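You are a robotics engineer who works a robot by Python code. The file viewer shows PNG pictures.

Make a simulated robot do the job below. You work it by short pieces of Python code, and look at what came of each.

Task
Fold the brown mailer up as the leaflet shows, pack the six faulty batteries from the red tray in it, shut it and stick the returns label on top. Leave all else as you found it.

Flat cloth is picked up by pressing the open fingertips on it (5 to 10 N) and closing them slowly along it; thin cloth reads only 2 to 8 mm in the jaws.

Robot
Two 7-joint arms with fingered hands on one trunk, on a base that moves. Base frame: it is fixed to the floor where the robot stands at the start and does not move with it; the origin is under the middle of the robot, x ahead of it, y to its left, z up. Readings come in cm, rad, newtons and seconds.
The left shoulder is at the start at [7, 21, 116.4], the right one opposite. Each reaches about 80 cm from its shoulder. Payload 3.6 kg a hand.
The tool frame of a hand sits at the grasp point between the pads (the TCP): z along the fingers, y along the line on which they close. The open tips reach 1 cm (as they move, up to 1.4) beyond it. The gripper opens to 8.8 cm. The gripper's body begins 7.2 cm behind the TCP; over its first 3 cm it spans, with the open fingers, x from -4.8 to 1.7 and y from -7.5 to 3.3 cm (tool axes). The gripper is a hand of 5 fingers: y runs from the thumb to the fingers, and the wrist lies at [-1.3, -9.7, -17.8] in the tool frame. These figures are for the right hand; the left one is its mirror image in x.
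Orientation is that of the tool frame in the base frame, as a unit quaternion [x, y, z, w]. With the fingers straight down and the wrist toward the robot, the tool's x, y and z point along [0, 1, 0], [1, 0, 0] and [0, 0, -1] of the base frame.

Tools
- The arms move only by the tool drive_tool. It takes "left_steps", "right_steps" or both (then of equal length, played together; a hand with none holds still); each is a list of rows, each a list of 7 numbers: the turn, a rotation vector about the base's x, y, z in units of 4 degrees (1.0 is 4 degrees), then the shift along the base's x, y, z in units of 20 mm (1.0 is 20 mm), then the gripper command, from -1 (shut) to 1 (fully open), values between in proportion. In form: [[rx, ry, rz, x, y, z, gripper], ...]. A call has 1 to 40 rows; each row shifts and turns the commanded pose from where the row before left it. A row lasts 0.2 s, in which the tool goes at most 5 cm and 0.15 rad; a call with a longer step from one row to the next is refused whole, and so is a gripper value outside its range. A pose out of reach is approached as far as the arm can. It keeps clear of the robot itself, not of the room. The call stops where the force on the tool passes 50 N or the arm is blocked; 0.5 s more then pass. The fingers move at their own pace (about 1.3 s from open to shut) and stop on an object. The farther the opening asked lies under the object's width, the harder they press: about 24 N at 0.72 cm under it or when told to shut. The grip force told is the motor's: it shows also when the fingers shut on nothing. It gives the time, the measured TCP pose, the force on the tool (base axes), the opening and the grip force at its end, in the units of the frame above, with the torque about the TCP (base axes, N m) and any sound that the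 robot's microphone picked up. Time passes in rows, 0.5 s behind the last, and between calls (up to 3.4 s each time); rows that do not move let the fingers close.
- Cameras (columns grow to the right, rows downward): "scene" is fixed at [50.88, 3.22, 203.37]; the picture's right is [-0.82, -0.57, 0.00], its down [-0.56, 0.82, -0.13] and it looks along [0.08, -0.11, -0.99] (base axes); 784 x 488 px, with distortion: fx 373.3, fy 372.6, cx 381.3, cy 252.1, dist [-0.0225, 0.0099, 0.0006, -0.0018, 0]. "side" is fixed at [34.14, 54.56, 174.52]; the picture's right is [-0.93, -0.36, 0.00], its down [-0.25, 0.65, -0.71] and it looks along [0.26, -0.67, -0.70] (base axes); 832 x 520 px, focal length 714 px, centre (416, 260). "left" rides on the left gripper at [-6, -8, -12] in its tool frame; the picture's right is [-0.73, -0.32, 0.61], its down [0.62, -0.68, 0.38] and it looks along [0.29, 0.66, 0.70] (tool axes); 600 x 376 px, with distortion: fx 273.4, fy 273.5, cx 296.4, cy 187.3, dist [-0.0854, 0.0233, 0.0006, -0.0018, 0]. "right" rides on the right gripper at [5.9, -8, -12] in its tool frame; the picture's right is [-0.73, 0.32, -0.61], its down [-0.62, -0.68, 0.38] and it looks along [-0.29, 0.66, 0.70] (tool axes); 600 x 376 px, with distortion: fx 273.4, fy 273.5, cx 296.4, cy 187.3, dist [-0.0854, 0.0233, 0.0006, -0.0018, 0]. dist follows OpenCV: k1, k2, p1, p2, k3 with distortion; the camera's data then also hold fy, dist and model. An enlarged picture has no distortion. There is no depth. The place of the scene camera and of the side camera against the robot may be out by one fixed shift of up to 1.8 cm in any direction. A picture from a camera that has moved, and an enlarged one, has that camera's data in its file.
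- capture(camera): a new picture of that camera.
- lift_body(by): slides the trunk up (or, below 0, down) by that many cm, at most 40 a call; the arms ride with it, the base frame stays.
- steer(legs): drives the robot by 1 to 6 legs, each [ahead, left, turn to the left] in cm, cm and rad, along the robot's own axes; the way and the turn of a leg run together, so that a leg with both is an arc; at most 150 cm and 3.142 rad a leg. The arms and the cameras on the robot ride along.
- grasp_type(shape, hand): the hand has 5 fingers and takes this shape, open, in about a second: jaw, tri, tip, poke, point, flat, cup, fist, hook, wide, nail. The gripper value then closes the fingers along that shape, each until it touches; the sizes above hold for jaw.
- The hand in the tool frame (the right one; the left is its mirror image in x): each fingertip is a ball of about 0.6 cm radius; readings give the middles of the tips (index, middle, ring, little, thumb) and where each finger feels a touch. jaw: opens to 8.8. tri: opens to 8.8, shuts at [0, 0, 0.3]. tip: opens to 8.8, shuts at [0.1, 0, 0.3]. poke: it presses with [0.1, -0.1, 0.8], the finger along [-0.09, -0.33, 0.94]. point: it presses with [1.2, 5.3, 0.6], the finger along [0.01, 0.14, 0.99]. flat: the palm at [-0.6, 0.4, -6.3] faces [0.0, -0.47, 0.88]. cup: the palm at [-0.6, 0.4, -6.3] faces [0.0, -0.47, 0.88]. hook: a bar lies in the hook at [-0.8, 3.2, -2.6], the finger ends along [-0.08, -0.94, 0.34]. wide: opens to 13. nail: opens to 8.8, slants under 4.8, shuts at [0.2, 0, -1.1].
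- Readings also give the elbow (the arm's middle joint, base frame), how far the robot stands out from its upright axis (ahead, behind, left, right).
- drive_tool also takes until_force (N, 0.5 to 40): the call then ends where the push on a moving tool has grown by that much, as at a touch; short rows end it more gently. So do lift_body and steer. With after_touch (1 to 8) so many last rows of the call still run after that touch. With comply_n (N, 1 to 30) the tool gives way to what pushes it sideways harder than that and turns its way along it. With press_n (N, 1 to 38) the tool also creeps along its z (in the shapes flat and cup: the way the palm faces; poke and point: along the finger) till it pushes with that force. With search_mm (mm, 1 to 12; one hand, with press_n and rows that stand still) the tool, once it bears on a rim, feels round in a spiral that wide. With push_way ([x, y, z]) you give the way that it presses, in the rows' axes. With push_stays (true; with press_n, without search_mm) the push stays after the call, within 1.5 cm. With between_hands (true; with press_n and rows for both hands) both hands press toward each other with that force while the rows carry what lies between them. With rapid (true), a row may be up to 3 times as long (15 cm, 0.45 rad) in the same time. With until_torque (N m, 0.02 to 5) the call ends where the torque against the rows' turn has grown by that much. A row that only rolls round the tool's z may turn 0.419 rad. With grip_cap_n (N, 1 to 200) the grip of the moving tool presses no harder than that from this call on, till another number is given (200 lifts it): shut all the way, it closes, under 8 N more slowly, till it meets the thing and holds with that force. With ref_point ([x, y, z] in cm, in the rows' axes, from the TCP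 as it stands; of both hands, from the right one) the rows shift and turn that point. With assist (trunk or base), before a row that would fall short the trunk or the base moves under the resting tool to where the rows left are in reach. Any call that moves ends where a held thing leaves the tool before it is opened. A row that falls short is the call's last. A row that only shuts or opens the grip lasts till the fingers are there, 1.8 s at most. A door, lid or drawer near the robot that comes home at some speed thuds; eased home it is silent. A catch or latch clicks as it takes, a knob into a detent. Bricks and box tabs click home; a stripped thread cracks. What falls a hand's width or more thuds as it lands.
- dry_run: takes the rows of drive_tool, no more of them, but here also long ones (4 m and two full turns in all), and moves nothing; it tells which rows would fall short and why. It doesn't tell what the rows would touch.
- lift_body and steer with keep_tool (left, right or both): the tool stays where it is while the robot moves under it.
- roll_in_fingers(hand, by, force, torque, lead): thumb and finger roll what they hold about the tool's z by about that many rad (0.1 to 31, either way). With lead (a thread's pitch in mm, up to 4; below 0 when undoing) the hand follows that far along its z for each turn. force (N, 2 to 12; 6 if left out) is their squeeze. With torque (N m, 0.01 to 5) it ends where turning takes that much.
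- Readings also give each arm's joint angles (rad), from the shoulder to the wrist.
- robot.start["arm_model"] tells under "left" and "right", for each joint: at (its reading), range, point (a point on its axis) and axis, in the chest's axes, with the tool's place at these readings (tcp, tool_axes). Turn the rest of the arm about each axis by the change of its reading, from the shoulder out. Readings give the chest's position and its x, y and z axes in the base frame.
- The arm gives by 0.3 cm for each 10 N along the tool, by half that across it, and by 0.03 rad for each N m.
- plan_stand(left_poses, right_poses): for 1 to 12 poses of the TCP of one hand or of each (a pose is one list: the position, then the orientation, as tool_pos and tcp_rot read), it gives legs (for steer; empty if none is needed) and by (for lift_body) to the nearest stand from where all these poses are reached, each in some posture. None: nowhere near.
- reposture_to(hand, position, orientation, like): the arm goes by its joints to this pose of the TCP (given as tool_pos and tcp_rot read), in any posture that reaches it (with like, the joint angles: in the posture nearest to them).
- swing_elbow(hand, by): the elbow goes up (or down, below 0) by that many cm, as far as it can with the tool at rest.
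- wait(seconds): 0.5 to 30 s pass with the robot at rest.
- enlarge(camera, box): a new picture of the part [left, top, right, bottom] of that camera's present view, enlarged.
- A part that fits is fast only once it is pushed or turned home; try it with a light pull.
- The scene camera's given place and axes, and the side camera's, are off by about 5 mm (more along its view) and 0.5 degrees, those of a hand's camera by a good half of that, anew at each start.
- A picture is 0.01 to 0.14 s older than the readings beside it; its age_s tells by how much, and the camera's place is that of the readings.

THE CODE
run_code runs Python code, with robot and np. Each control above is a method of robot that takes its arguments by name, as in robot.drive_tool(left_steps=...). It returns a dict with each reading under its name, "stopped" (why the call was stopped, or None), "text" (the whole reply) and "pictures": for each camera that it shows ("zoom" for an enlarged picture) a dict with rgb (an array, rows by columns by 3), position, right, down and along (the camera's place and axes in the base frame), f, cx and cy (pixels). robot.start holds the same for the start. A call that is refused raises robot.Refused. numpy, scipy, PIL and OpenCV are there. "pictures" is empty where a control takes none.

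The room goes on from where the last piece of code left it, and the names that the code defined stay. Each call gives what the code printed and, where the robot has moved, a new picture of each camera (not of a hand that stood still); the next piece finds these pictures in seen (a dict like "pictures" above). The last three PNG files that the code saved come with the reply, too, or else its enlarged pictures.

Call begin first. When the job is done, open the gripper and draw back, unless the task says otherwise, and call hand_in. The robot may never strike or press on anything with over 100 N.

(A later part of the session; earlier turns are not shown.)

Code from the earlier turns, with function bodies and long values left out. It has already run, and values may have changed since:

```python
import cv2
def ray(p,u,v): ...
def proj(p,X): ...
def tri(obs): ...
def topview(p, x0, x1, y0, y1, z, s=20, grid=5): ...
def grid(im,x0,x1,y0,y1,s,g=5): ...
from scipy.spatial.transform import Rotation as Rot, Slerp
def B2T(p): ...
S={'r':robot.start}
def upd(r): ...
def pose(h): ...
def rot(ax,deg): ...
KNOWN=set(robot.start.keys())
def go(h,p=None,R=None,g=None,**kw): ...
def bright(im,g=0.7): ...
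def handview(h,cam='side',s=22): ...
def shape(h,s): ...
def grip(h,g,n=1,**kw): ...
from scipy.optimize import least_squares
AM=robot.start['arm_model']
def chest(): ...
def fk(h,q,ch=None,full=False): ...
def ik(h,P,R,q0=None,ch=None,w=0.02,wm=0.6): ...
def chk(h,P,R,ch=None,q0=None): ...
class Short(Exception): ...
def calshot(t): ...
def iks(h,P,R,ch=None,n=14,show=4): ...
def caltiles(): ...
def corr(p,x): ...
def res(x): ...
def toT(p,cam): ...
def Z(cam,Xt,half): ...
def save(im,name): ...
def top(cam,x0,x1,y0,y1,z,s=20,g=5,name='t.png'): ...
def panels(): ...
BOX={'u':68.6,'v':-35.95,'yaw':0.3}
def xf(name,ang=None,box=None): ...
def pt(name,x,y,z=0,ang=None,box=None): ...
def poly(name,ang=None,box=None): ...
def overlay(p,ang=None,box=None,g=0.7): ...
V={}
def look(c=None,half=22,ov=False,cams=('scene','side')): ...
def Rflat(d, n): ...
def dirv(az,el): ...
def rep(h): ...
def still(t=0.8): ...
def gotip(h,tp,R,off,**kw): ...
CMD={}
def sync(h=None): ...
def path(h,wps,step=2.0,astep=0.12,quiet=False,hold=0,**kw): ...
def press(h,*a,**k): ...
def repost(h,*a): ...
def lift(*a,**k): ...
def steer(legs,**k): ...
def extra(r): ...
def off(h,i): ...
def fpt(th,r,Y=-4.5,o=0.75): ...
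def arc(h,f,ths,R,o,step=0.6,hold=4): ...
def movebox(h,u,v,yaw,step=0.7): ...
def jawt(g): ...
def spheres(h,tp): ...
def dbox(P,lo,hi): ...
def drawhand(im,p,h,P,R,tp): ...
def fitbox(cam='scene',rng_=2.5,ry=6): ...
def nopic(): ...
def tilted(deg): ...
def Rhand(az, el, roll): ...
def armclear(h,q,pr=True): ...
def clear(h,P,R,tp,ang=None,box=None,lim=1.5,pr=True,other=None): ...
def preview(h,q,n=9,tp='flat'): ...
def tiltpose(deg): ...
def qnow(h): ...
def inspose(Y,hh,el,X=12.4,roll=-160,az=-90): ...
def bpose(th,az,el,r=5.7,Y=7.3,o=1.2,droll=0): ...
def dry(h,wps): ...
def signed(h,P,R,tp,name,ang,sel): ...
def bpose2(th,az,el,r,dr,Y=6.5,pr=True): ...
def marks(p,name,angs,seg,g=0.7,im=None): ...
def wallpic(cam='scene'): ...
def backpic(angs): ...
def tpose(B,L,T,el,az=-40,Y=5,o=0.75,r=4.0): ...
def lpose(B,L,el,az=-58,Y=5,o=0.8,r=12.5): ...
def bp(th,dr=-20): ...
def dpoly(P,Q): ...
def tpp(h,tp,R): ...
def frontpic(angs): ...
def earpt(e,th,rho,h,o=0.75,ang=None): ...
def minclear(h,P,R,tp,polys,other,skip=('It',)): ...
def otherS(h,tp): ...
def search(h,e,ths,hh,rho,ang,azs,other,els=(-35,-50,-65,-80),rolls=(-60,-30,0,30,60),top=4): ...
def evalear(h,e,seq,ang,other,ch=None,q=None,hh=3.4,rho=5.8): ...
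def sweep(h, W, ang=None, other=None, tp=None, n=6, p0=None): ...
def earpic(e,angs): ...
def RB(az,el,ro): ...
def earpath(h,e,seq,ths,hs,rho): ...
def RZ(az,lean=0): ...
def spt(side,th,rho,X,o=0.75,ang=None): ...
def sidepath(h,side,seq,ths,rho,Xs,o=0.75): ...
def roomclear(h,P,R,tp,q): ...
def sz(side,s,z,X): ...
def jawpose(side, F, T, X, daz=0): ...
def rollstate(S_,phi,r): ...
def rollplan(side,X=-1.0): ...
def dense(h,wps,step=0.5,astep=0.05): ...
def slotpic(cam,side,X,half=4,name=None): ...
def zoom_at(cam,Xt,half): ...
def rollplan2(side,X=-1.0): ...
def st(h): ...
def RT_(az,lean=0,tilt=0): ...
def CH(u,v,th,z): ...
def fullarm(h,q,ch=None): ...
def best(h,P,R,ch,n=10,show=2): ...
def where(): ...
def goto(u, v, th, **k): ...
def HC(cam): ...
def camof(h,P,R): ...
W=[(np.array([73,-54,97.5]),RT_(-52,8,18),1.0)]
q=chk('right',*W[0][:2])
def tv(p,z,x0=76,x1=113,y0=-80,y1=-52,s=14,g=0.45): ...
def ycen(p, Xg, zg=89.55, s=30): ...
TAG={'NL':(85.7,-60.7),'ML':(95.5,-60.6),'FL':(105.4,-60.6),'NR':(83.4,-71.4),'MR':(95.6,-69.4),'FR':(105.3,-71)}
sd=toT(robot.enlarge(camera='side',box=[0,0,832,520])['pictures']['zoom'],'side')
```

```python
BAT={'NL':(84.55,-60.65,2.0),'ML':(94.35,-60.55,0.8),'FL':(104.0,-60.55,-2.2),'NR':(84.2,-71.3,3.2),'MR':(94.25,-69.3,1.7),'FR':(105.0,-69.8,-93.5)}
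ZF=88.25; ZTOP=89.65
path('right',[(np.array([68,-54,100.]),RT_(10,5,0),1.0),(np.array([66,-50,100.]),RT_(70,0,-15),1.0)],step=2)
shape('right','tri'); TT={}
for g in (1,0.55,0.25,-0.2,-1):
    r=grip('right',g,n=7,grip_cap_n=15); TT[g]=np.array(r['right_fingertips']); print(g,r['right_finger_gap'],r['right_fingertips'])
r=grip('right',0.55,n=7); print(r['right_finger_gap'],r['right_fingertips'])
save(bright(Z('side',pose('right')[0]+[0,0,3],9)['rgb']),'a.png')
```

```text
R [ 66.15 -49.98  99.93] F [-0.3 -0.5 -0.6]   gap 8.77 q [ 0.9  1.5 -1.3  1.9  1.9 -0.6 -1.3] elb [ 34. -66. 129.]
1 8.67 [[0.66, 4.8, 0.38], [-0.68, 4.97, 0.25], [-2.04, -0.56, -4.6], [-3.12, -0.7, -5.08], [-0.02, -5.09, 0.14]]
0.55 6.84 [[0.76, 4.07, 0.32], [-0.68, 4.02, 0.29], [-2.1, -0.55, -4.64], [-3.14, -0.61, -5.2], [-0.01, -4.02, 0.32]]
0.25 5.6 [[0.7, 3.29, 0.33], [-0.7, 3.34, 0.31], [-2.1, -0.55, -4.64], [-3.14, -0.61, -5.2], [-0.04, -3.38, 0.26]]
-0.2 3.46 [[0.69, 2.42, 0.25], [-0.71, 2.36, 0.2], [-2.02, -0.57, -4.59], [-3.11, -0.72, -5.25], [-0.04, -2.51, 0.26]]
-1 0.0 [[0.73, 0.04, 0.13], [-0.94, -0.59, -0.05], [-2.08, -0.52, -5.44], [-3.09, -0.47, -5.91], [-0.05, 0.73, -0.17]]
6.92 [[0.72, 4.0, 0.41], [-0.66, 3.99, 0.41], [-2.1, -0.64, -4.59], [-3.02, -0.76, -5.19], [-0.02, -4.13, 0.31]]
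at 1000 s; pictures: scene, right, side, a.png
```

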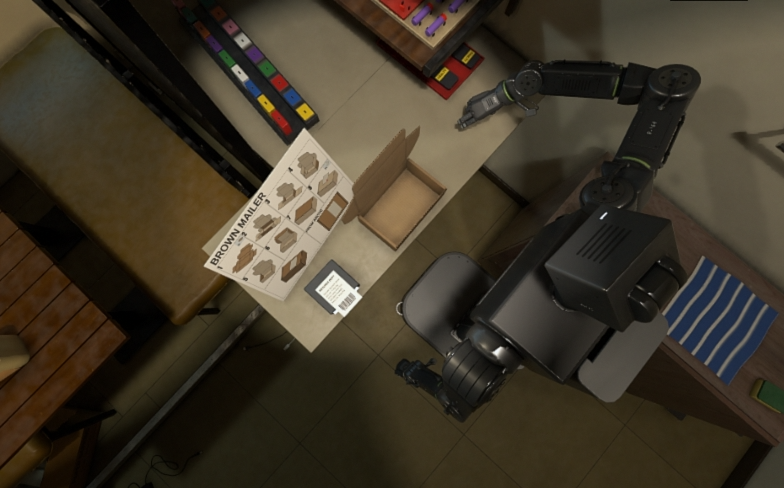

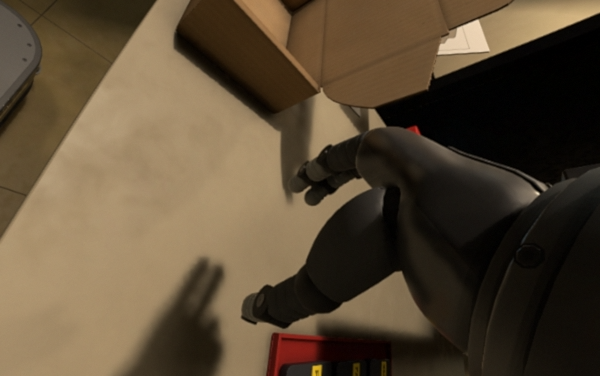

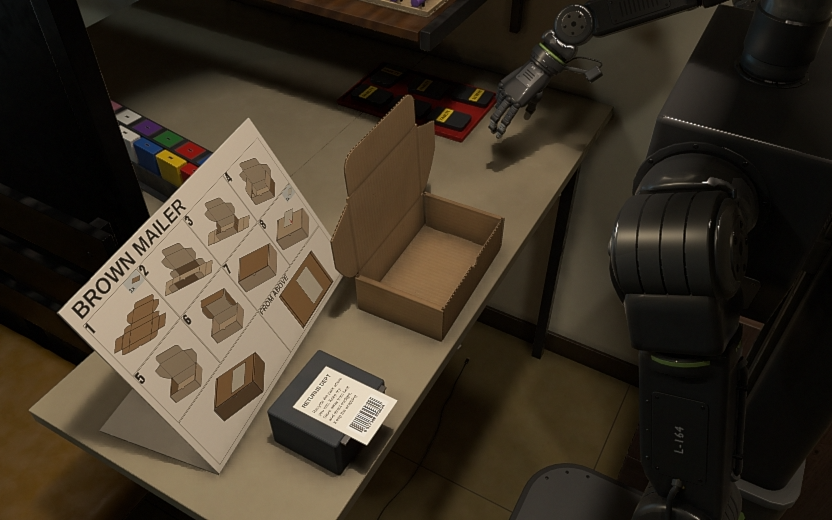

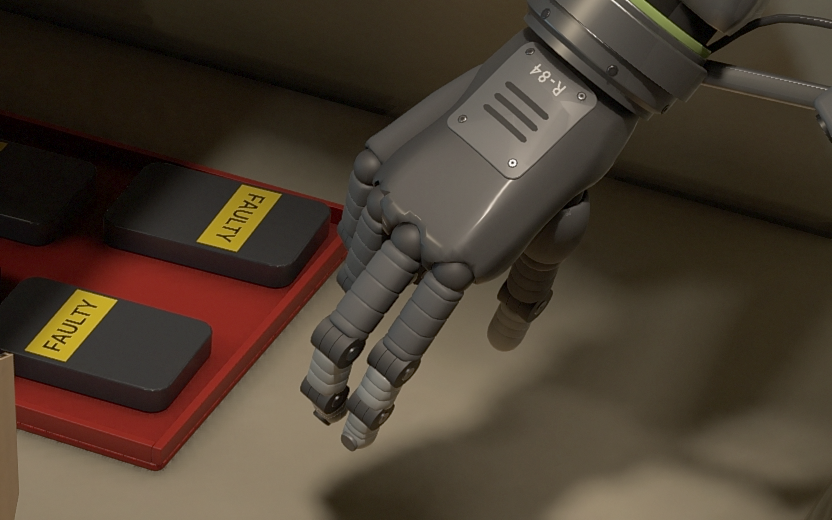

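```python
def trit(g):
    y=np.interp(g,[-1,-0.2,0.25,0.55,1],[0.6,2.4,3.35,4.02,4.95])
    return np.array([[0.7,y,0.33],[-0.7,y,0.33],[-2.1,-0.55,-4.6],[-3.1,-0.65,-5.2],[0,-y-0.05,0.28]])
TILT=-13
def gpose(u,v,yaw,z=89.4,tilt=TILT):
    R=RT_(90+yaw,0,tilt); return np.array([u,v,z])-R@np.array([0,0,0.3])*[1,1,0],R
q0=qnow('right')
for cu,z in ((33,120),(33,124),(44,115),(44,118)):
    ch=CH(cu+0.3,-14.1,0.6,z); print('stance',cu,z)
    for nm,b in (('NL',BAT['NL']),('ML',BAT['ML']),('MRs',(94,-64,0))):
        P,R=gpose(*b); q,e,m=ik('right',P,R,[0.6,1.3,-0.7,1.3,2.2,-1.1,-2.0],ch); pts=fk('right',q,ch,True)[2]
        print('  ',nm,'err %.1f marg %.2f j%d'%(e,m.min(),m.argmin()+1),q.round(1),pts[3].round(0),fullarm('right',q,ch))
for cu,z in ((33,124),(33,131),(28,124)):
    ch=CH(cu+0.3,-14.1,0.6,z); print('stance',cu,z)
    for Y in (-4.2,4.2):
      for zz in (1.3,10):
        c=pt('base',1.0,Y,zz); P,R=gpose(c[0],c[1],BOX['yaw'],c[2]); q,e,m=ik('right',P,R,[0.6,1.0,-1.1,2.0,1.2,-0.8,-0.8],ch); pts=fk('right',q,ch,True)[2]
        print('  ',Y,zz,'err %.1f marg %.2f j%d'%(e,m.min(),m.argmin()+1),q.round(1),pts[3].round(0),fullarm('right',q,ch),end=''); clear('right',P,R,trit(0.5),lim=1.5)
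```

```text
stance 33 120
   NL err 0.0 marg 0.17 j6 [ 1.5  1.1 -2.   0.9  2.6 -1.2 -2.2] [ 56. -61. 118.] {'shelf': 1.6}
   ML err 2.5 marg 0.00 j6 [ 1.4  0.7 -2.   0.2  2.7 -1.4 -2.3] [ 65. -52. 114.] {'shelf': -0.1}
   MRs err 3.6 marg 0.00 j6 [ 1.4  0.7 -1.9  0.2  2.6 -1.4 -2.3] [ 64. -53. 114.] {'shelf': -0.1}
stance 33 124
   NL err 0.0 marg 0.17 j6 [ 1.3  1.1 -1.9  0.8  2.6 -1.2 -2.3] [ 57. -60. 119.] {'shelf': 1.3}
   ML err 3.1 marg 0.01 j6 [ 1.2  0.7 -1.1  0.2  2.  -1.4 -2.3] [ 65. -52. 116.] {'shelf': -1.0}
   MRs err 4.2 marg 0.02 j6 [ 1.2  0.7 -1.   0.2  1.9 -1.4 -2.3] [ 64. -53. 116.] {'shelf': -0.9}
stance 44 115
   NL err 0.0 marg 0.29 j6 [-0.3  1.8 -0.2  1.5  2.6 -1.1 -2.1] [ 56. -65. 119.] {'shelf': 1.4}
   ML err 0.0 marg 0.18 j6 [ 1.8  1.2 -2.2  1.1  2.6 -1.2 -2.1] [ 65. -63. 116.] {'shelf': -1.5}
   MRs err 0.0 marg 0.08 j6 [ 1.7  1.2 -2.2  0.9  2.6 -1.3 -2.2] [ 65. -62. 116.] {'shelf': -1.1}
stance 44 118
   NL err 0.0 marg 0.22 j6 [ 1.   1.6 -1.3  1.5  2.3 -1.2 -2. ] [ 55. -66. 117.] {'shelf': 1.8}
   ML err 0.0 marg 0.20 j6 [ 1.6  1.2 -2.1  1.1  2.6 -1.2 -2.1] [ 65. -62. 118.] {'shelf': -2.1}
   MRs err 0.0 marg 0.10 j6 [ 1.6  1.2 -2.1  0.9  2.6 -1.3 -2.2] [ 66. -62. 117.] {'shelf': -1.7}
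stance 33 124
   -4.2 1.3 err 0.0 marg 0.20 j4 [ 0.5  0.9 -1.1  2.3  0.9 -1.  -0.5] [ 52. -58. 107.] {}    table:0.3/It base:0.1/It
   -4.2 10 err 0.0 marg 0.05 j4 [ 0.7  1.  -1.   2.5  1.1 -1.1 -0.3] [ 55. -59. 110.] {}    
   4.2 1.3 err 0.0 marg 0.28 j4 [ 0.7  0.7 -1.3  2.2  0.8 -1.1 -0.2] [ 57. -51. 104.] {}    table:0.3/It base:0.1/It Il:1.2/M
   4.2 10 err 0.0 marg 0.14 j4 [ 1.   0.7 -1.4  2.4  0.9 -1.1 -0. ] [ 63. -52. 111.] {}    
stance 33 131
   -4.2 1.3 err 0.0 marg 0.38 j4 [ 0.4  0.9 -1.1  2.1  0.9 -0.8 -0.6] [ 50. -57. 112.] {}    table:0.3/It base:0.1/It
   -4.2 10 err 0.0 marg 0.17 j4 [ 0.6  0.9 -1.1  2.3  1.  -1.  -0.4] [ 52. -58. 115.] {}    
   4.2 1.3 err 0.0 marg 0.45 j4 [ 0.4  0.6 -1.2  2.1  0.7 -1.  -0.4] [ 53. -50. 107.] {}    table:0.3/It base:0.1/It Il:1.2/M
   4.2 10 err 0.0 marg 0.25 j4 [ 0.7  0.7 -1.3  2.3  0.8 -1.1 -0.2] [ 58. -52. 112.] {}    
stance 28 124
   -4.2 1.3 err 0.0 marg 0.37 j4 [ 0.6  0.9 -1.1  2.1  1.1 -0.9 -0.6] [ 50. -57. 107.] {}    table:0.3/It base:0.1/It
   -4.2 10 err 0.0 marg 0.23 j4 [ 0.8  0.9 -1.   2.3  1.2 -1.1 -0.5] [ 52. -58. 111.] {}    
   4.2 1.3 err 0.0 marg 0.44 j4 [ 0.8  0.6 -1.3  2.1  0.9 -1.  -0.3] [ 55. -51. 106.] {}    table:0.3/It base:0.1/It Il:1.2/M
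   4.2 10 err 0.0 marg 0.30 j6 [ 1.   0.7 -1.3  2.2  1.1 -1.1 -0.2] [ 58. -51. 111.] {}
at 1000 s; pictures: none, as the robot has not moved
```

```python
def ikel(h,P,R,q0,ch,ez):
    rg=np.array(AM[h]['range'])
    def f(q):
        p,Rr,pts=fk(h,q,ch,True)
        return np.r_[(p-P),20*Rot.from_matrix(Rr@R.T).as_rotvec(),0.05*(pts[3][2]-ez),0.01*(q-q0)]
    s=least_squares(f,np.clip(q0,rg[:,0]+.01,rg[:,1]-.01),bounds=(rg[:,0],rg[:,1]),max_nfev=50); q=s.x
    return q,np.linalg.norm(s.fun[:6]),np.minimum(q-rg[:,0],rg[:,1]-q)
def gp(u,v,az,tilt,z=89.4,lean=0):
    R=RT_(az,lean,tilt); return np.array([u,v,z])-R@np.array([0,0,0.3])*[1,1,0],R
for cu,z in ((28,122),(34,118),(42,116)):
  ch=CH(cu+0.3,-14.1,0.6,z); print('stance',cu,z)
  for nm in ('NL','ML','FL','MR','NR'):
    u,v,yw=BAT[nm]
    for az,tilt,qs in ((-90,18,[0.7,1.0,-0.9,1.3,0.3,-1.1,2.2]),):
        P,R=gp(u,v,az+yw,tilt); out=[]
        for ez in (102,107,112,117):
            q,e,m=ikel('right',P,R,np.array(qs),ch,ez); el=fk('right',q,ch,True)[2][3]
            if e<0.3: out.append('%s m%.2f/j%d %s'%(el.round(0),m.min(),m.argmin()+1,fullarm('right',q,ch)))
        print(' ',nm,az,q.round(1),*['\n      '+o for o in dict.fromkeys(out)])
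```

```text
stance 28 122
  NL -90 [ 1.3  1.1 -1.7  1.5  0.7 -1.3  2.3] 
      [ 50. -60. 112.] m0.00/j6 {'shelf': 4.5} 
      [ 50. -60. 113.] m0.00/j6 {'shelf': 4.5} 
      [ 52. -61. 117.] m0.11/j6 {'shelf': 4.4}
  ML -90 [ 1.4  0.7 -1.9  0.9  1.  -1.1  2.2] 
      [ 59. -42. 104.] m0.14/j6 {'shelf': 4.1} 
      [ 58. -49. 107.] m0.07/j6 {'shelf': 3.7} 
      [ 59. -52. 112.] m0.15/j6 {'shelf': 2.4} 
      [ 60. -52. 117.] m0.31/j6 {'shelf': 0.4}
  FL -90 [ 1.2  0.3 -0.9  0.2  0.3 -0.9  1.8]
  MR -90 [ 1.4  0.6 -2.   0.4  1.3 -0.9  1.8] 
      [ 61. -47. 110.] m0.40/j6 {'shelf': 2.9} 
      [ 61. -47. 110.] m0.40/j6 {'shelf': 2.8} 
      [ 60. -50. 112.] m0.39/j6 {'shelf': 2.2} 
      [ 61. -51. 115.] m0.40/j4 {'shelf': 0.9}
  NR -90 [ 1.2  1.2 -1.6  1.2  0.8 -1.1  2.1] 
      [ 49. -54. 102.] m0.07/j6 {'shelf': 4.6} 
      [ 48. -59. 107.] m0.13/j6 {'shelf': 4.6} 
      [ 48. -61. 112.] m0.22/j6 {'shelf': 4.6} 
      [ 50. -62. 117.] m0.36/j6 {'shelf': 4.6}
stance 34 118
  NL -90 [ 1.6  1.3 -2.   1.8  0.8 -1.4  2.4] 
      [ 53. -64. 116.] m0.00/j6 {'shelf': 4.5} 
      [ 53. -63. 117.] m0.03/j6 {'shelf': 4.3}
  ML -90 [ 1.6  1.  -2.   1.4  0.9 -1.3  2.3] 
      [ 60. -59. 112.] m0.00/j6 {'shelf': 2.4} 
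      [ 60. -59. 112.] m0.00/j6 {'shelf': 2.3} 
      [ 60. -59. 112.] m0.00/j6 {'shelf': 2.2} 
      [ 61. -58. 117.] m0.15/j6 {'shelf': 0.3}
  FL -90 [ 1.5  0.4 -2.4  0.5  1.6 -1.   2. ] 
      [ 69. -43. 108.] m0.20/j6 {'shelf': 2.8, 'box': 3.4} 
      [ 69. -43. 108.] m0.21/j6 {'shelf': 2.6, 'box': 3.5} 
      [ 69. -47. 112.] m0.25/j6 {'shelf': 0.2} 
      [ 70. -46. 115.] m0.19/j3 {'shelf': -1.4}
  MR -90 [ 1.6  1.  -2.   1.1  1.  -1.1  2.1] 
      [ 59. -55. 102.] m0.00/j6 {'shelf': 4.1} 
      [ 58. -59. 107.] m0.08/j6 {'shelf': 3.7} 
      [ 59. -60. 112.] m0.20/j6 {'shelf': 2.4} 
      [ 60. -59. 117.] m0.36/j6 {'shelf': 0.6}
  NR -90 [ 1.6  1.4 -2.   1.6  0.8 -1.1  2.2] 
      [ 48. -62. 105.] m0.00/j6 {'shelf': 4.6} 
      [ 48. -63. 107.] m0.05/j6 {'shelf': 4.6} 
      [ 48. -64. 112.] m0.16/j6 {'shelf': 4.6} 
      [ 50. -65. 117.] m0.29/j6 {'shelf': 4.6}
stance 42 116
  NL -90 [-0.7  1.7  0.3  2.1  0.7 -1.4  2.5] 
      [ 55. -65. 118.] m0.00/j6 {'shelf': 4.2} 
      [ 55. -65. 118.] m0.00/j6 {'shelf': 4.1}
  ML -90 [ 1.8  1.2 -2.1  1.8  0.8 -1.4  2.4] 
      [ 62. -63. 115.] m0.00/j6 {'shelf': 0.7} 
      [ 63. -63. 116.] m0.00/j6 {'shelf': 0.6} 
      [ 63. -63. 117.] m0.04/j6 {'shelf': 0.0}
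  FL -90 [ 1.7  0.9 -2.1  1.3  1.  -1.3  2.3] 
      [ 70. -58. 112.] m0.00/j6 {'shelf': 0.2} 
      [ 70. -58. 112.] m0.00/j6 {'shelf': 0.1} 
      [ 71. -57. 117.] m0.16/j6 {'shelf': -3.0}
  MR -90 [ 1.8  1.3 -2.2  1.6  0.9 -1.2  2.2] 
      [ 58. -63. 108.] m0.00/j6 {'shelf': 3.5} 
      [ 59. -64. 112.] m0.10/j6 {'shelf': 2.4} 
      [ 60. -64. 117.] m0.24/j6 {'shelf': 0.5}
  NR -90 [ 0.8  1.7 -1.2  1.9  0.7 -1.2  2.2] 
      [ 48. -65. 111.] m0.00/j3 {'shelf': 4.6} 
      [ 48. -66. 111.] m0.00/j3 {'shelf': 4.6} 
      [ 48. -66. 112.] m0.07/j3 {'shelf': 4.6} 
      [ 50. -66. 117.] m0.26/j6 {'shelf': 4.6}
at 1000 s; pictures: none, as the robot has not moved
```

```python
TILT=-24
PS=np.array([70,-58,94.]); RS=RT_(90,0,TILT)
go('right',PS,RS,step=2); print(fullarm('right',qnow('right')))
goto(34,where()[1],where()[2],keep_tool='right'); rep('right')
lift(-9,keep_tool='right'); rep('right'); print(fullarm('right',qnow('right')))
goto(43,where()[1],where()[2],keep_tool='right'); rep('right'); rep('left'); print(fullarm('right',qnow('right')),fullarm('left',qnow('left')))
```

```text
R [ 70.04 -58.02  93.85] F [ 0.1 -0.3  1. ]   gap 6.92 q [ 0.9  1.3 -1.4  1.3  2.4 -0.9 -2.3] elb [ 39. -64. 125.]
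{}
chest [ 34.3 -14.3 131.6] [32.05, -18.61, -0.128]
at [ 34.2 -14.2   0.2]
R [ 69.93 -57.98  94.08] F [-1.4 -0.4 -0.6]   gap 6.92 q [ 0.6  1.6 -1.4  1.7  2.7 -0.7 -2.5] elb [ 42. -66. 131.]
chest [ 34.3 -14.3 122.7]
R [ 69.91 -57.98  94.11] F [-0.1  0.1 -0.2]   gap 6.92 q [ 0.7  1.8 -1.3  1.8  2.6 -0.8 -2.3] elb [ 39. -65. 127.]
{}
chest [ 43.1 -14.2 122.7] [40.9, -19.33, -0.126]
at [ 43.1 -13.8   0.3]
R [ 69.95 -57.93  94.08] F [0.4 0.4 0.5]   gap 6.92 q [ 0.8  2.  -1.5  2.   2.7 -0.8 -2.6] elb [ 43. -64. 131.]
L [45.16 21.3  46.21] F [ 0.4 -0.1  0.2]   gap 2.25 q [-0.4  0.2 -0.   0.7 -0.  -0.3  0. ] elb [41. 14. 94.]
{} {}
at 1009 s; pictures: scene, right, left, side
```

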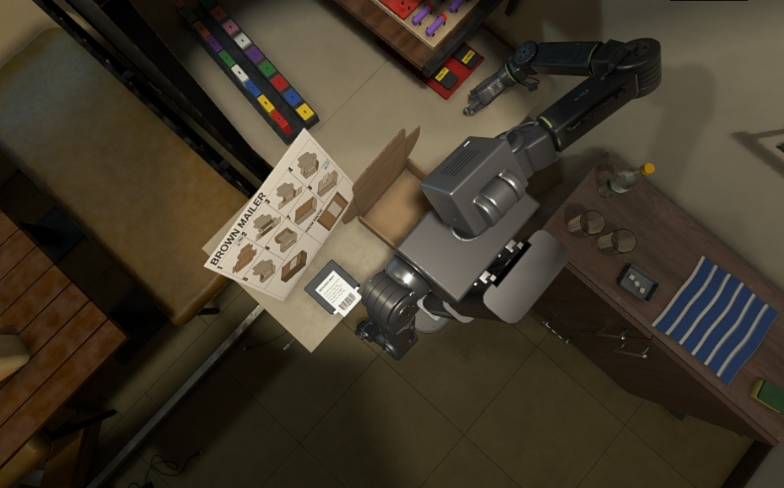

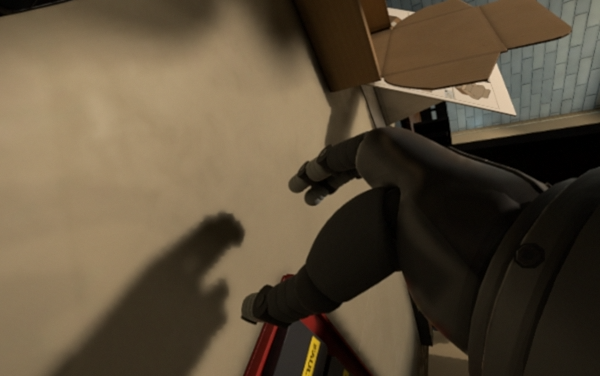

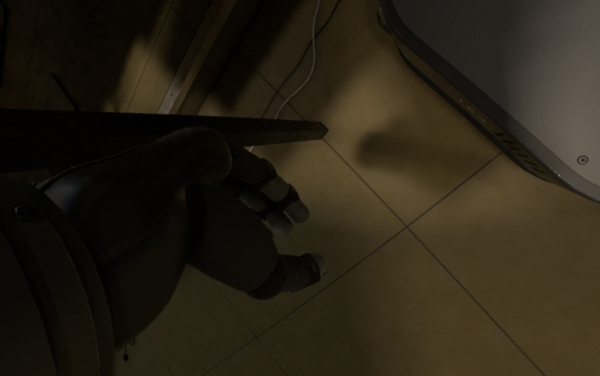

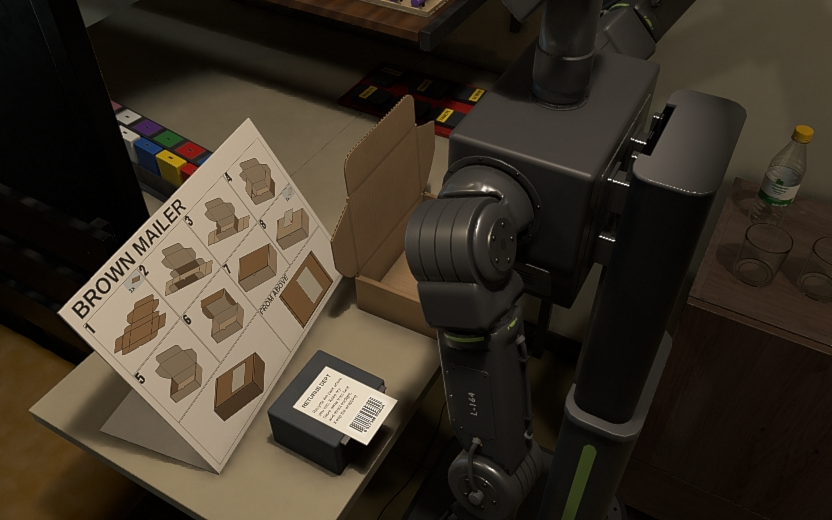

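```python
def full(cam):
    H,W=robot.start['pictures'][cam]['rgb'].shape[:2]; return toT(robot.enlarge(camera=cam,box=[0,0,W,H])['pictures']['zoom'],cam)
sc,sd=full('scene'),full('side')
print('top FL',tri([(sc,398,245),(sd,449,137)]))
X,_=tri([(sc,456,303),(sd,598,173)]); print('top BL',X,_)
d=ray(sd,573,303); t=(X[1]-sd['position'][1])/d[1]; print('bottom BL',sd['position']+d*t)
save(bright(Z('side',[55,-5,100],22)['rgb'],0.5),'a.png')
```

```text
top FL (array([ 55.65418491,  -2.11815489, 129.12785231]), [0.38605402539391337, 0.38605402539392897])
top BL [ 38.96078665  -0.97411939 131.0203356 ] [0.1130044211201973, 0.1130044211202017]
bottom BL [ 38.43560299  -0.97411939 112.02486916]
at 1009 s; pictures: a.png
```

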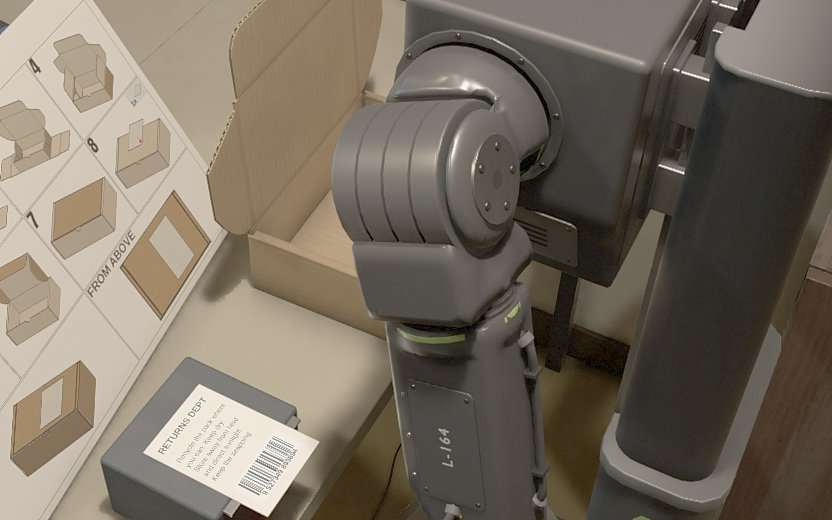

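```python
def elbow(h,by):
    r=upd(robot.swing_elbow(hand=h,by=float(by))); extra(r); rep(h); print(fullarm(h,qnow(h))); return r
lift(-7,keep_tool='right'); rep('right')
ez=B2T(S['r']['right_elbow'])[2]; elbow('right',110-ez)
def pickplan(b,tilt=None,az=None):
    u,v,yw=b; tilt=TILT if tilt is None else tilt
    P,R=gp(u,v,90+yw if az is None else az,tilt,0); tp=trit(0.5)@R.T
    P[2]=ZF+0.6+0.08-tp[[0,1,4],2].min(); return P,R
P,R=pickplan(BAT['NL']); print(P)
W=[(np.array([76,P[1],P[2]+2.4]),R,0.5),(P+[0,0,2.4],R,0.5),(P,R,0.5)]
q=qnow('right')
for w in W: q=chk('right',w[0],w[1],q0=q); print(fullarm('right',q),end=''); clear('right',w[0],w[1],trit(0.5))
dry('right',W); nopic()
```

```text
chest [ 43.  -14.3 116. ]
R [ 70.07 -57.95  94.06] F [ 0.1 -0.9  0.4]   gap 6.92 q [ 0.8  2.2 -1.4  2.1  2.7 -0.9 -2.4] elb [ 40. -62. 127.]
R [ 69.95 -57.92  94.08] F [0.1 0.3 0.6]   gap 6.92 q [ 1.9  2.2 -1.9  2.1  2.1 -1.3 -1.9] elb [ 35. -62. 110.]
{}
[ 84.42805334 -60.65425847  89.51618565]
right err 0.00 minmarg 0.30 j6 q [ 1.43  1.91 -1.71  1.82  2.34 -1.12 -2.13] elb [ 43. -65. 117.] wr [ 70. -71. 109.]
{}    
right err 0.00 minmarg 0.30 j6 q [ 1.37  1.65 -1.62  1.59  2.36 -1.12 -2.08] elb [ 51. -66. 116.] wr [ 79. -71. 109.]
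{'shelf': 1.5}    shelf:1.5/wrist
right err 0.00 minmarg 0.35 j6 q [ 1.34  1.63 -1.66  1.57  2.39 -1.06 -2.14] elb [ 51. -66. 115.] wr [ 79. -71. 106.]
{'shelf': 3.8}    table:0.4/It shelf:3.8/wrist
every row is in reach
right fingertips at the last pose, as now bent (base frame): [[75.9, -67.2, 88.8], [77.1, -67.3, 89.3], [75.9, -71.8, 94.5], [76.5, -72.0, 95.4], [75.7, -75.3, 89.2]]
at 1013 s; pictures: scene, left, side, n.png
```

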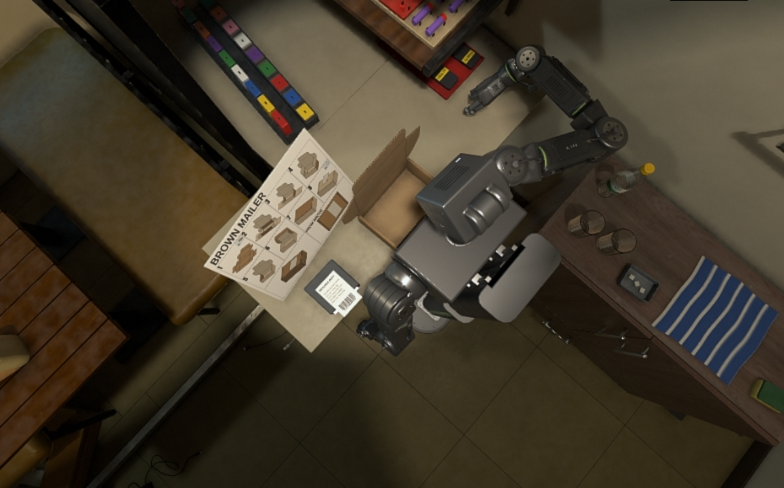

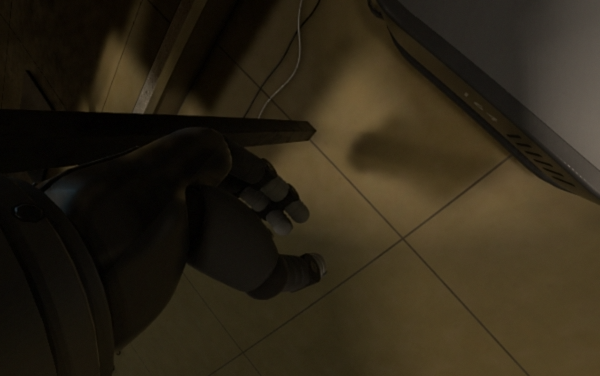

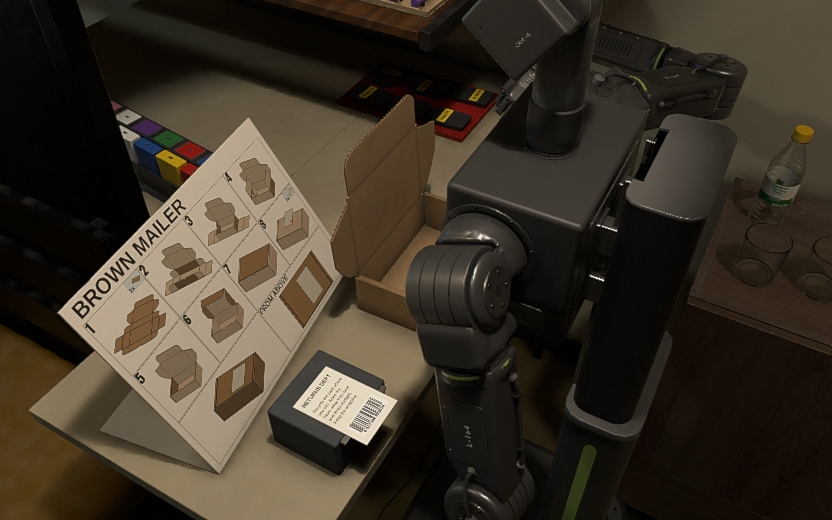

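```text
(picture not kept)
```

```python
def guarded(h,W,step=1.5,f=4,quiet=False,**k):
    for w in W:
        r=path(h,[w],step=step,until_force=f,quiet=quiet,**k); fa=fullarm(h,qnow(h))
        if fa and not quiet: print('     ',fa)
        if r['stopped']: return False
    return True
def tipsT(h):
    P,R=pose(h); return P+np.array(S['r'][h+'_fingertips'])@R.T
def tipcheck(b):
    u,v,yw=b; t=tipsT('right')[[0,1,4]]; print('tips rel',((t-[u,v,ZF])@rot([0,0,1],yw)).round(2).tolist())
sync('right')
W=[(np.array([75,P[1],P[2]+1.6]),R,0.55),(P+[0,0,1.5],R,0.55)]
ok=guarded('right',W)
if ok: ok=guarded('right',[(P,R,0.55)],step=0.4,f=3)
tipcheck(BAT['NL'])
save(bright(Z('side',P+[0,0,2],7)['rgb'],0.55),'a.png'); save(bright(Z('scene',P+[0,0,0],7)['rgb'],0.55),'b.png'); save(bright(HC('right')['rgb'],0.55),'c.png')
```

```text
R [ 75.23 -60.69  90.92] F [0.3 0.6 1. ]   gap 6.92 q [ 1.7  2.  -1.9  1.8  2.2 -1.2 -2.1] elb [ 41. -65. 114.]
R [ 84.74 -60.58  91.01] F [-0.3  1.3  0. ]   gap 6.92 q [ 1.7  1.6 -1.9  1.6  2.3 -1.1 -2.1] elb [ 51. -66. 115.]
      {'shelf': 2.2}
STOPPED: stopped in row 4 (right hand): the force on the tool changed by as much as was asked; the commanded pose now l
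R [ 84.6  -60.63  89.56] F [-0.2  0.2  0. ]   gap 6.69 q [ 1.6  1.6 -1.9  1.6  2.4 -1.1 -2.1] elb [ 51. -66. 115.]
      {'shelf': 3.6}
tips rel [[-0.37, 3.98, 0.74], [0.81, 4.01, 1.19], [0.2, -4.12, 1.05]]
at 1024 s; pictures: scene, right, side, a.png, b.png, c.png
```

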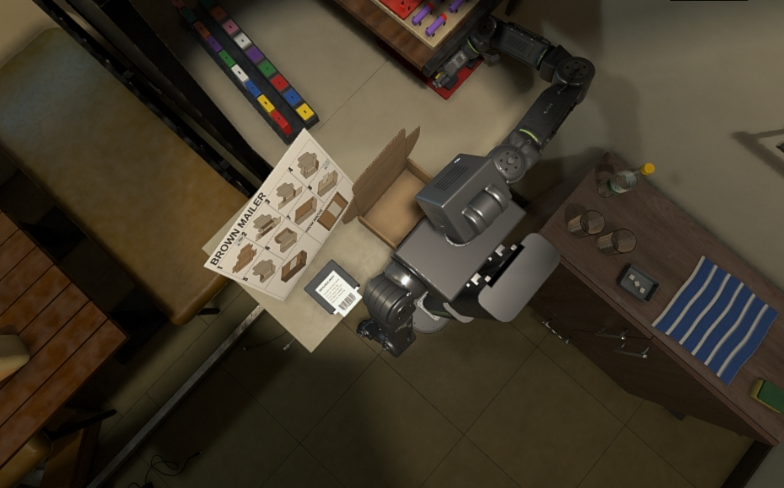

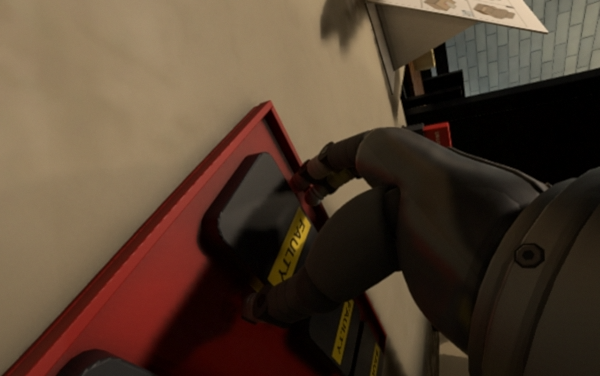

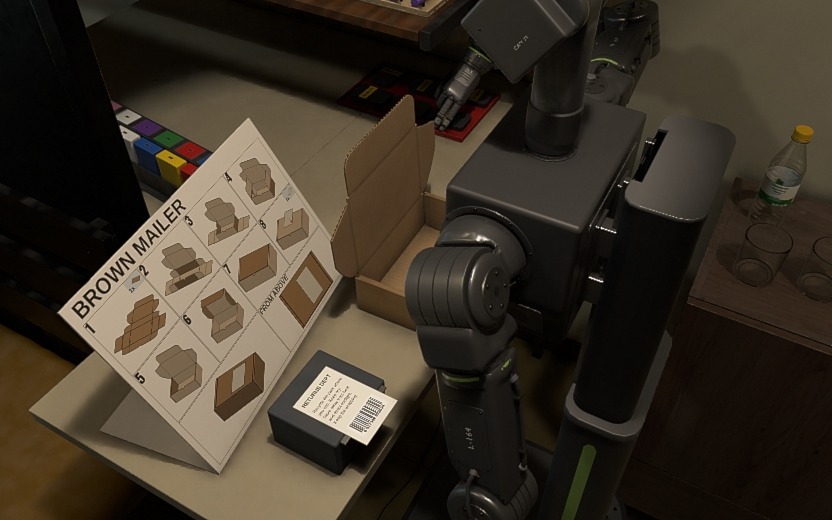

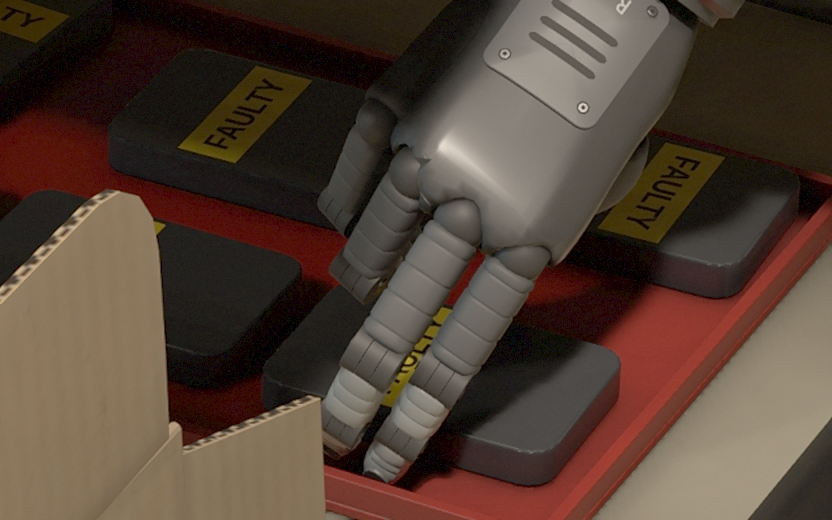

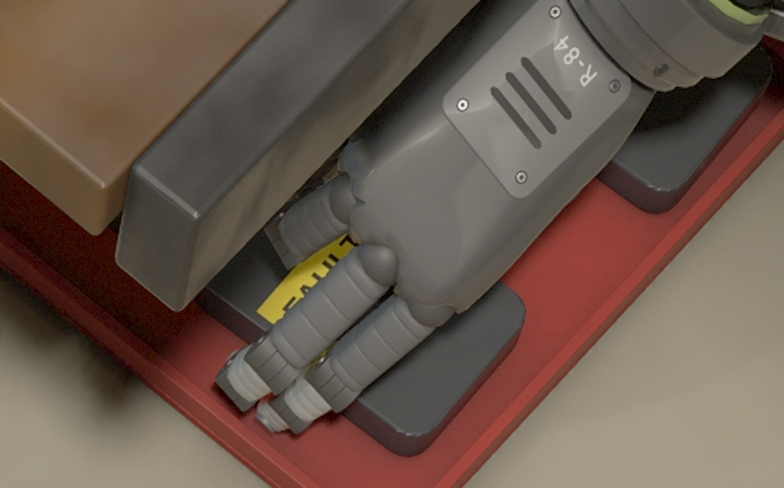

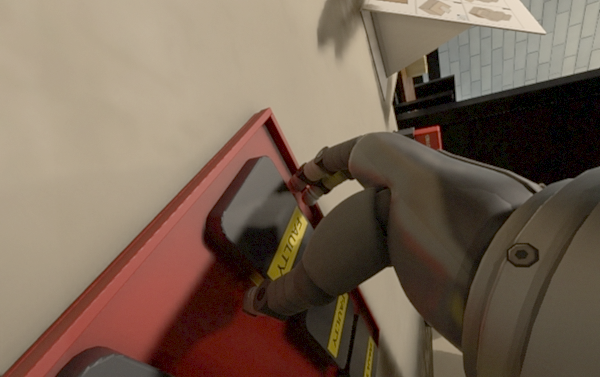

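```python
CMD.pop('right',None)
r=grip('right',0.32,n=2,grip_cap_n=12); r=grip('right',-0.3,n=6,grip_cap_n=12); rep('right'); tipcheck(BAT['NL']); print(r['right_grip_force'],r['right_touch'])
sync('right'); P1,R1=CMD['right']
path('right',[(P1+[0,0,1.5],R1,None)],step=0.3,hold=4); tipcheck(BAT['NL']); print(S['r']['right_wrist_torque'],S['r']['right_touch'])
save(bright(Z('side',P+[0,0,2],7)['rgb'],0.55),'a.png'); save(bright(Z('scene',P+[0,0,0],7)['rgb'],0.55),'b.png')
```

```text
R [ 84.7  -60.69  89.66] F [ 0.9 -0.7  2.3]  mean [ 0.5  -0.29  2.39]  touch IMT gap 5.06 q [ 1.6  1.6 -1.9  1.6  2.4 -1.1 -2.1] elb [ 51. -66. 115.]
tips rel [[-0.39, 2.99, 0.88], [0.93, 3.03, 1.42], [0.26, -3.38, 1.16]]
12.1 [[0.85, 2.88, 0.53], [-0.65, 2.67, 0.38], None, None, [0.05, -2.91, 0.33]]
R [ 84.6  -60.73  91.08] F [-0.4  0.5 -0.9]  mean [ 0.2   0.2  -0.95]  touch IMT gap 5.02 q [ 1.7  1.6 -1.9  1.6  2.3 -1.1 -2.1] elb [ 51. -66. 115.]
tips rel [[-0.41, 3.0, 2.17], [0.84, 2.79, 2.88], [0.1, -3.27, 2.5]]
[0.04, 0.01, 0.03] [[0.74, 2.76, 0.33], [-0.76, 2.8, 0.86], None, None, [0.1, -2.8, 0.3]]
at 1030 s; pictures: scene, right, side, a.png, b.png
```

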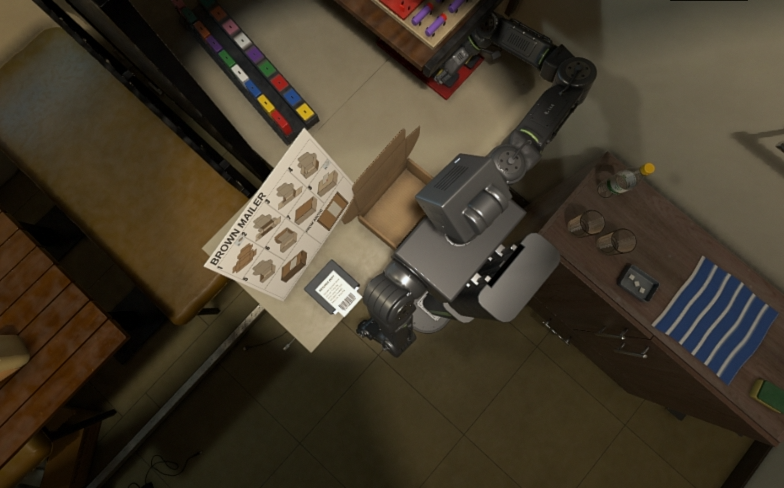

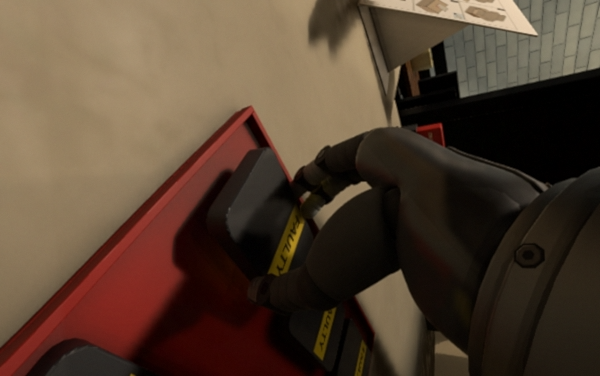

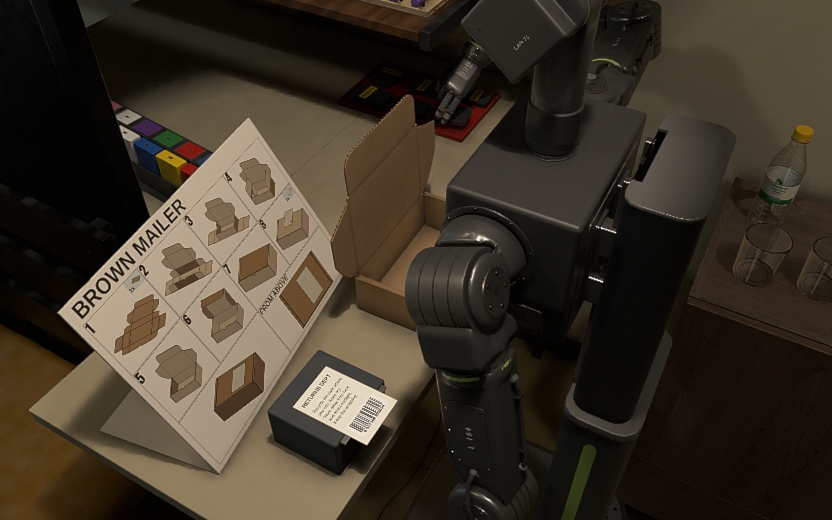

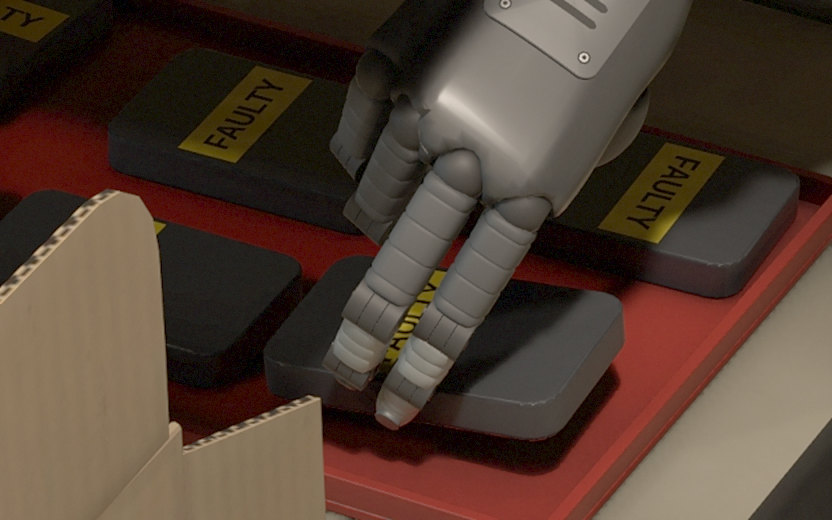

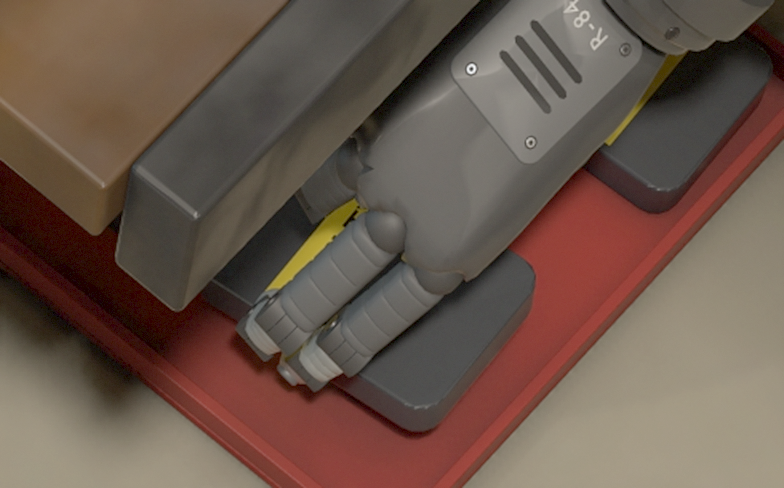

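```python
path('right',[(P1+[0,0,0.1],R1,None)],step=0.3,hold=1)
grip('right',0.3,n=3); grip('right',0.55,n=3); rep('right')
go('right',P1+[0,0,1.7],step=0.6)
save(bright(Z('side',P+[0,0,2],7)['rgb'],0.55),'a.png')
guarded('right',[(np.array([73,P1[1],P1[2]+1.7]),R1,0.55)],step=1.5)
go('right',np.array([72,P1[1],93.5]))
shape('right','tip')
for g in (0.55,0.25,-0.3,0.55):
    r=grip('right',g,n=6); print(g,r['right_finger_gap'],r['right_fingertips'])
V['sc']=Z('scene',[86,-62,89],9); V['sd']=Z('side',[86,-62,89],9)
save(np.hstack([tv(V[k],89.65,76,96,-76,-52,16) for k in ('sc','sd')]),'b.png')
print(ycen(V['sc'],(85.7,-60.9),89.65),ycen(V['sd'],(85.7,-60.9),89.65))
```

```text
R [ 84.66 -60.71  89.92] F [-0.7 -0.2  5.9]   touch IMT gap 5.09 q [ 1.6  1.6 -1.9  1.6  2.4 -1.1 -2.1] elb [ 51. -66. 115.]
R [ 84.64 -60.68  90.02] F [-1.  -0.3  0.2]  mean [-0.04 -0.3   0.24]  gap 6.88 q [ 1.6  1.6 -1.9  1.6  2.4 -1.1 -2.1] elb [ 51. -66. 115.]
R [ 84.65 -60.63  91.23] F [-0.2 -0.7  0.3]   gap 6.88 q [ 1.7  1.7 -1.9  1.6  2.3 -1.1 -2.1] elb [ 51. -66. 115.]
R [ 73.02 -60.68  91.34] F [0.5 0.2 0.4]   gap 6.88 q [ 1.6  2.  -1.8  1.9  2.2 -1.2 -2.1] elb [ 40. -64. 114.]
R [ 71.88 -60.62  93.47] F [-0.8  0.8  0. ]   gap 6.88 q [ 1.6  2.1 -1.8  1.9  2.2 -1.2 -2.1] elb [ 38. -63. 115.]
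0.55 6.64 [[-0.01, 4.0, 0.31], [-0.82, -0.36, -3.9], [-2.09, -0.61, -4.69], [-3.06, -0.72, -5.19], [0.0, -4.06, 0.18]]
0.25 5.29 [[0.02, 3.3, 0.3], [-0.71, -0.32, -3.92], [-2.18, -0.59, -4.58], [-3.06, -0.72, -5.19], [0.03, -3.39, 0.21]]
-0.3 3.32 [[0.11, 2.1, 0.35], [-0.71, -0.32, -3.92], [-2.18, -0.59, -4.58], [-3.02, -0.76, -5.18], [0.05, -2.22, 0.2]]
0.55 6.53 [[0.0, 3.91, 0.29], [-0.71, -0.32, -3.92], [-2.18, -0.59, -4.58], [-3.02, -0.76, -5.18], [-0.01, -4.12, 0.18]]
(array([ 85.55208689, -60.83798116,  89.65      ]), np.float32(93.14496), array([1.82, 5.04])) (array([ 85.49369329, -60.73783849,  89.65      ]), np.float32(93.0665), array([1.82, 5.03]))
at 1051 s; pictures: scene, right, side, a.png, b.png
```

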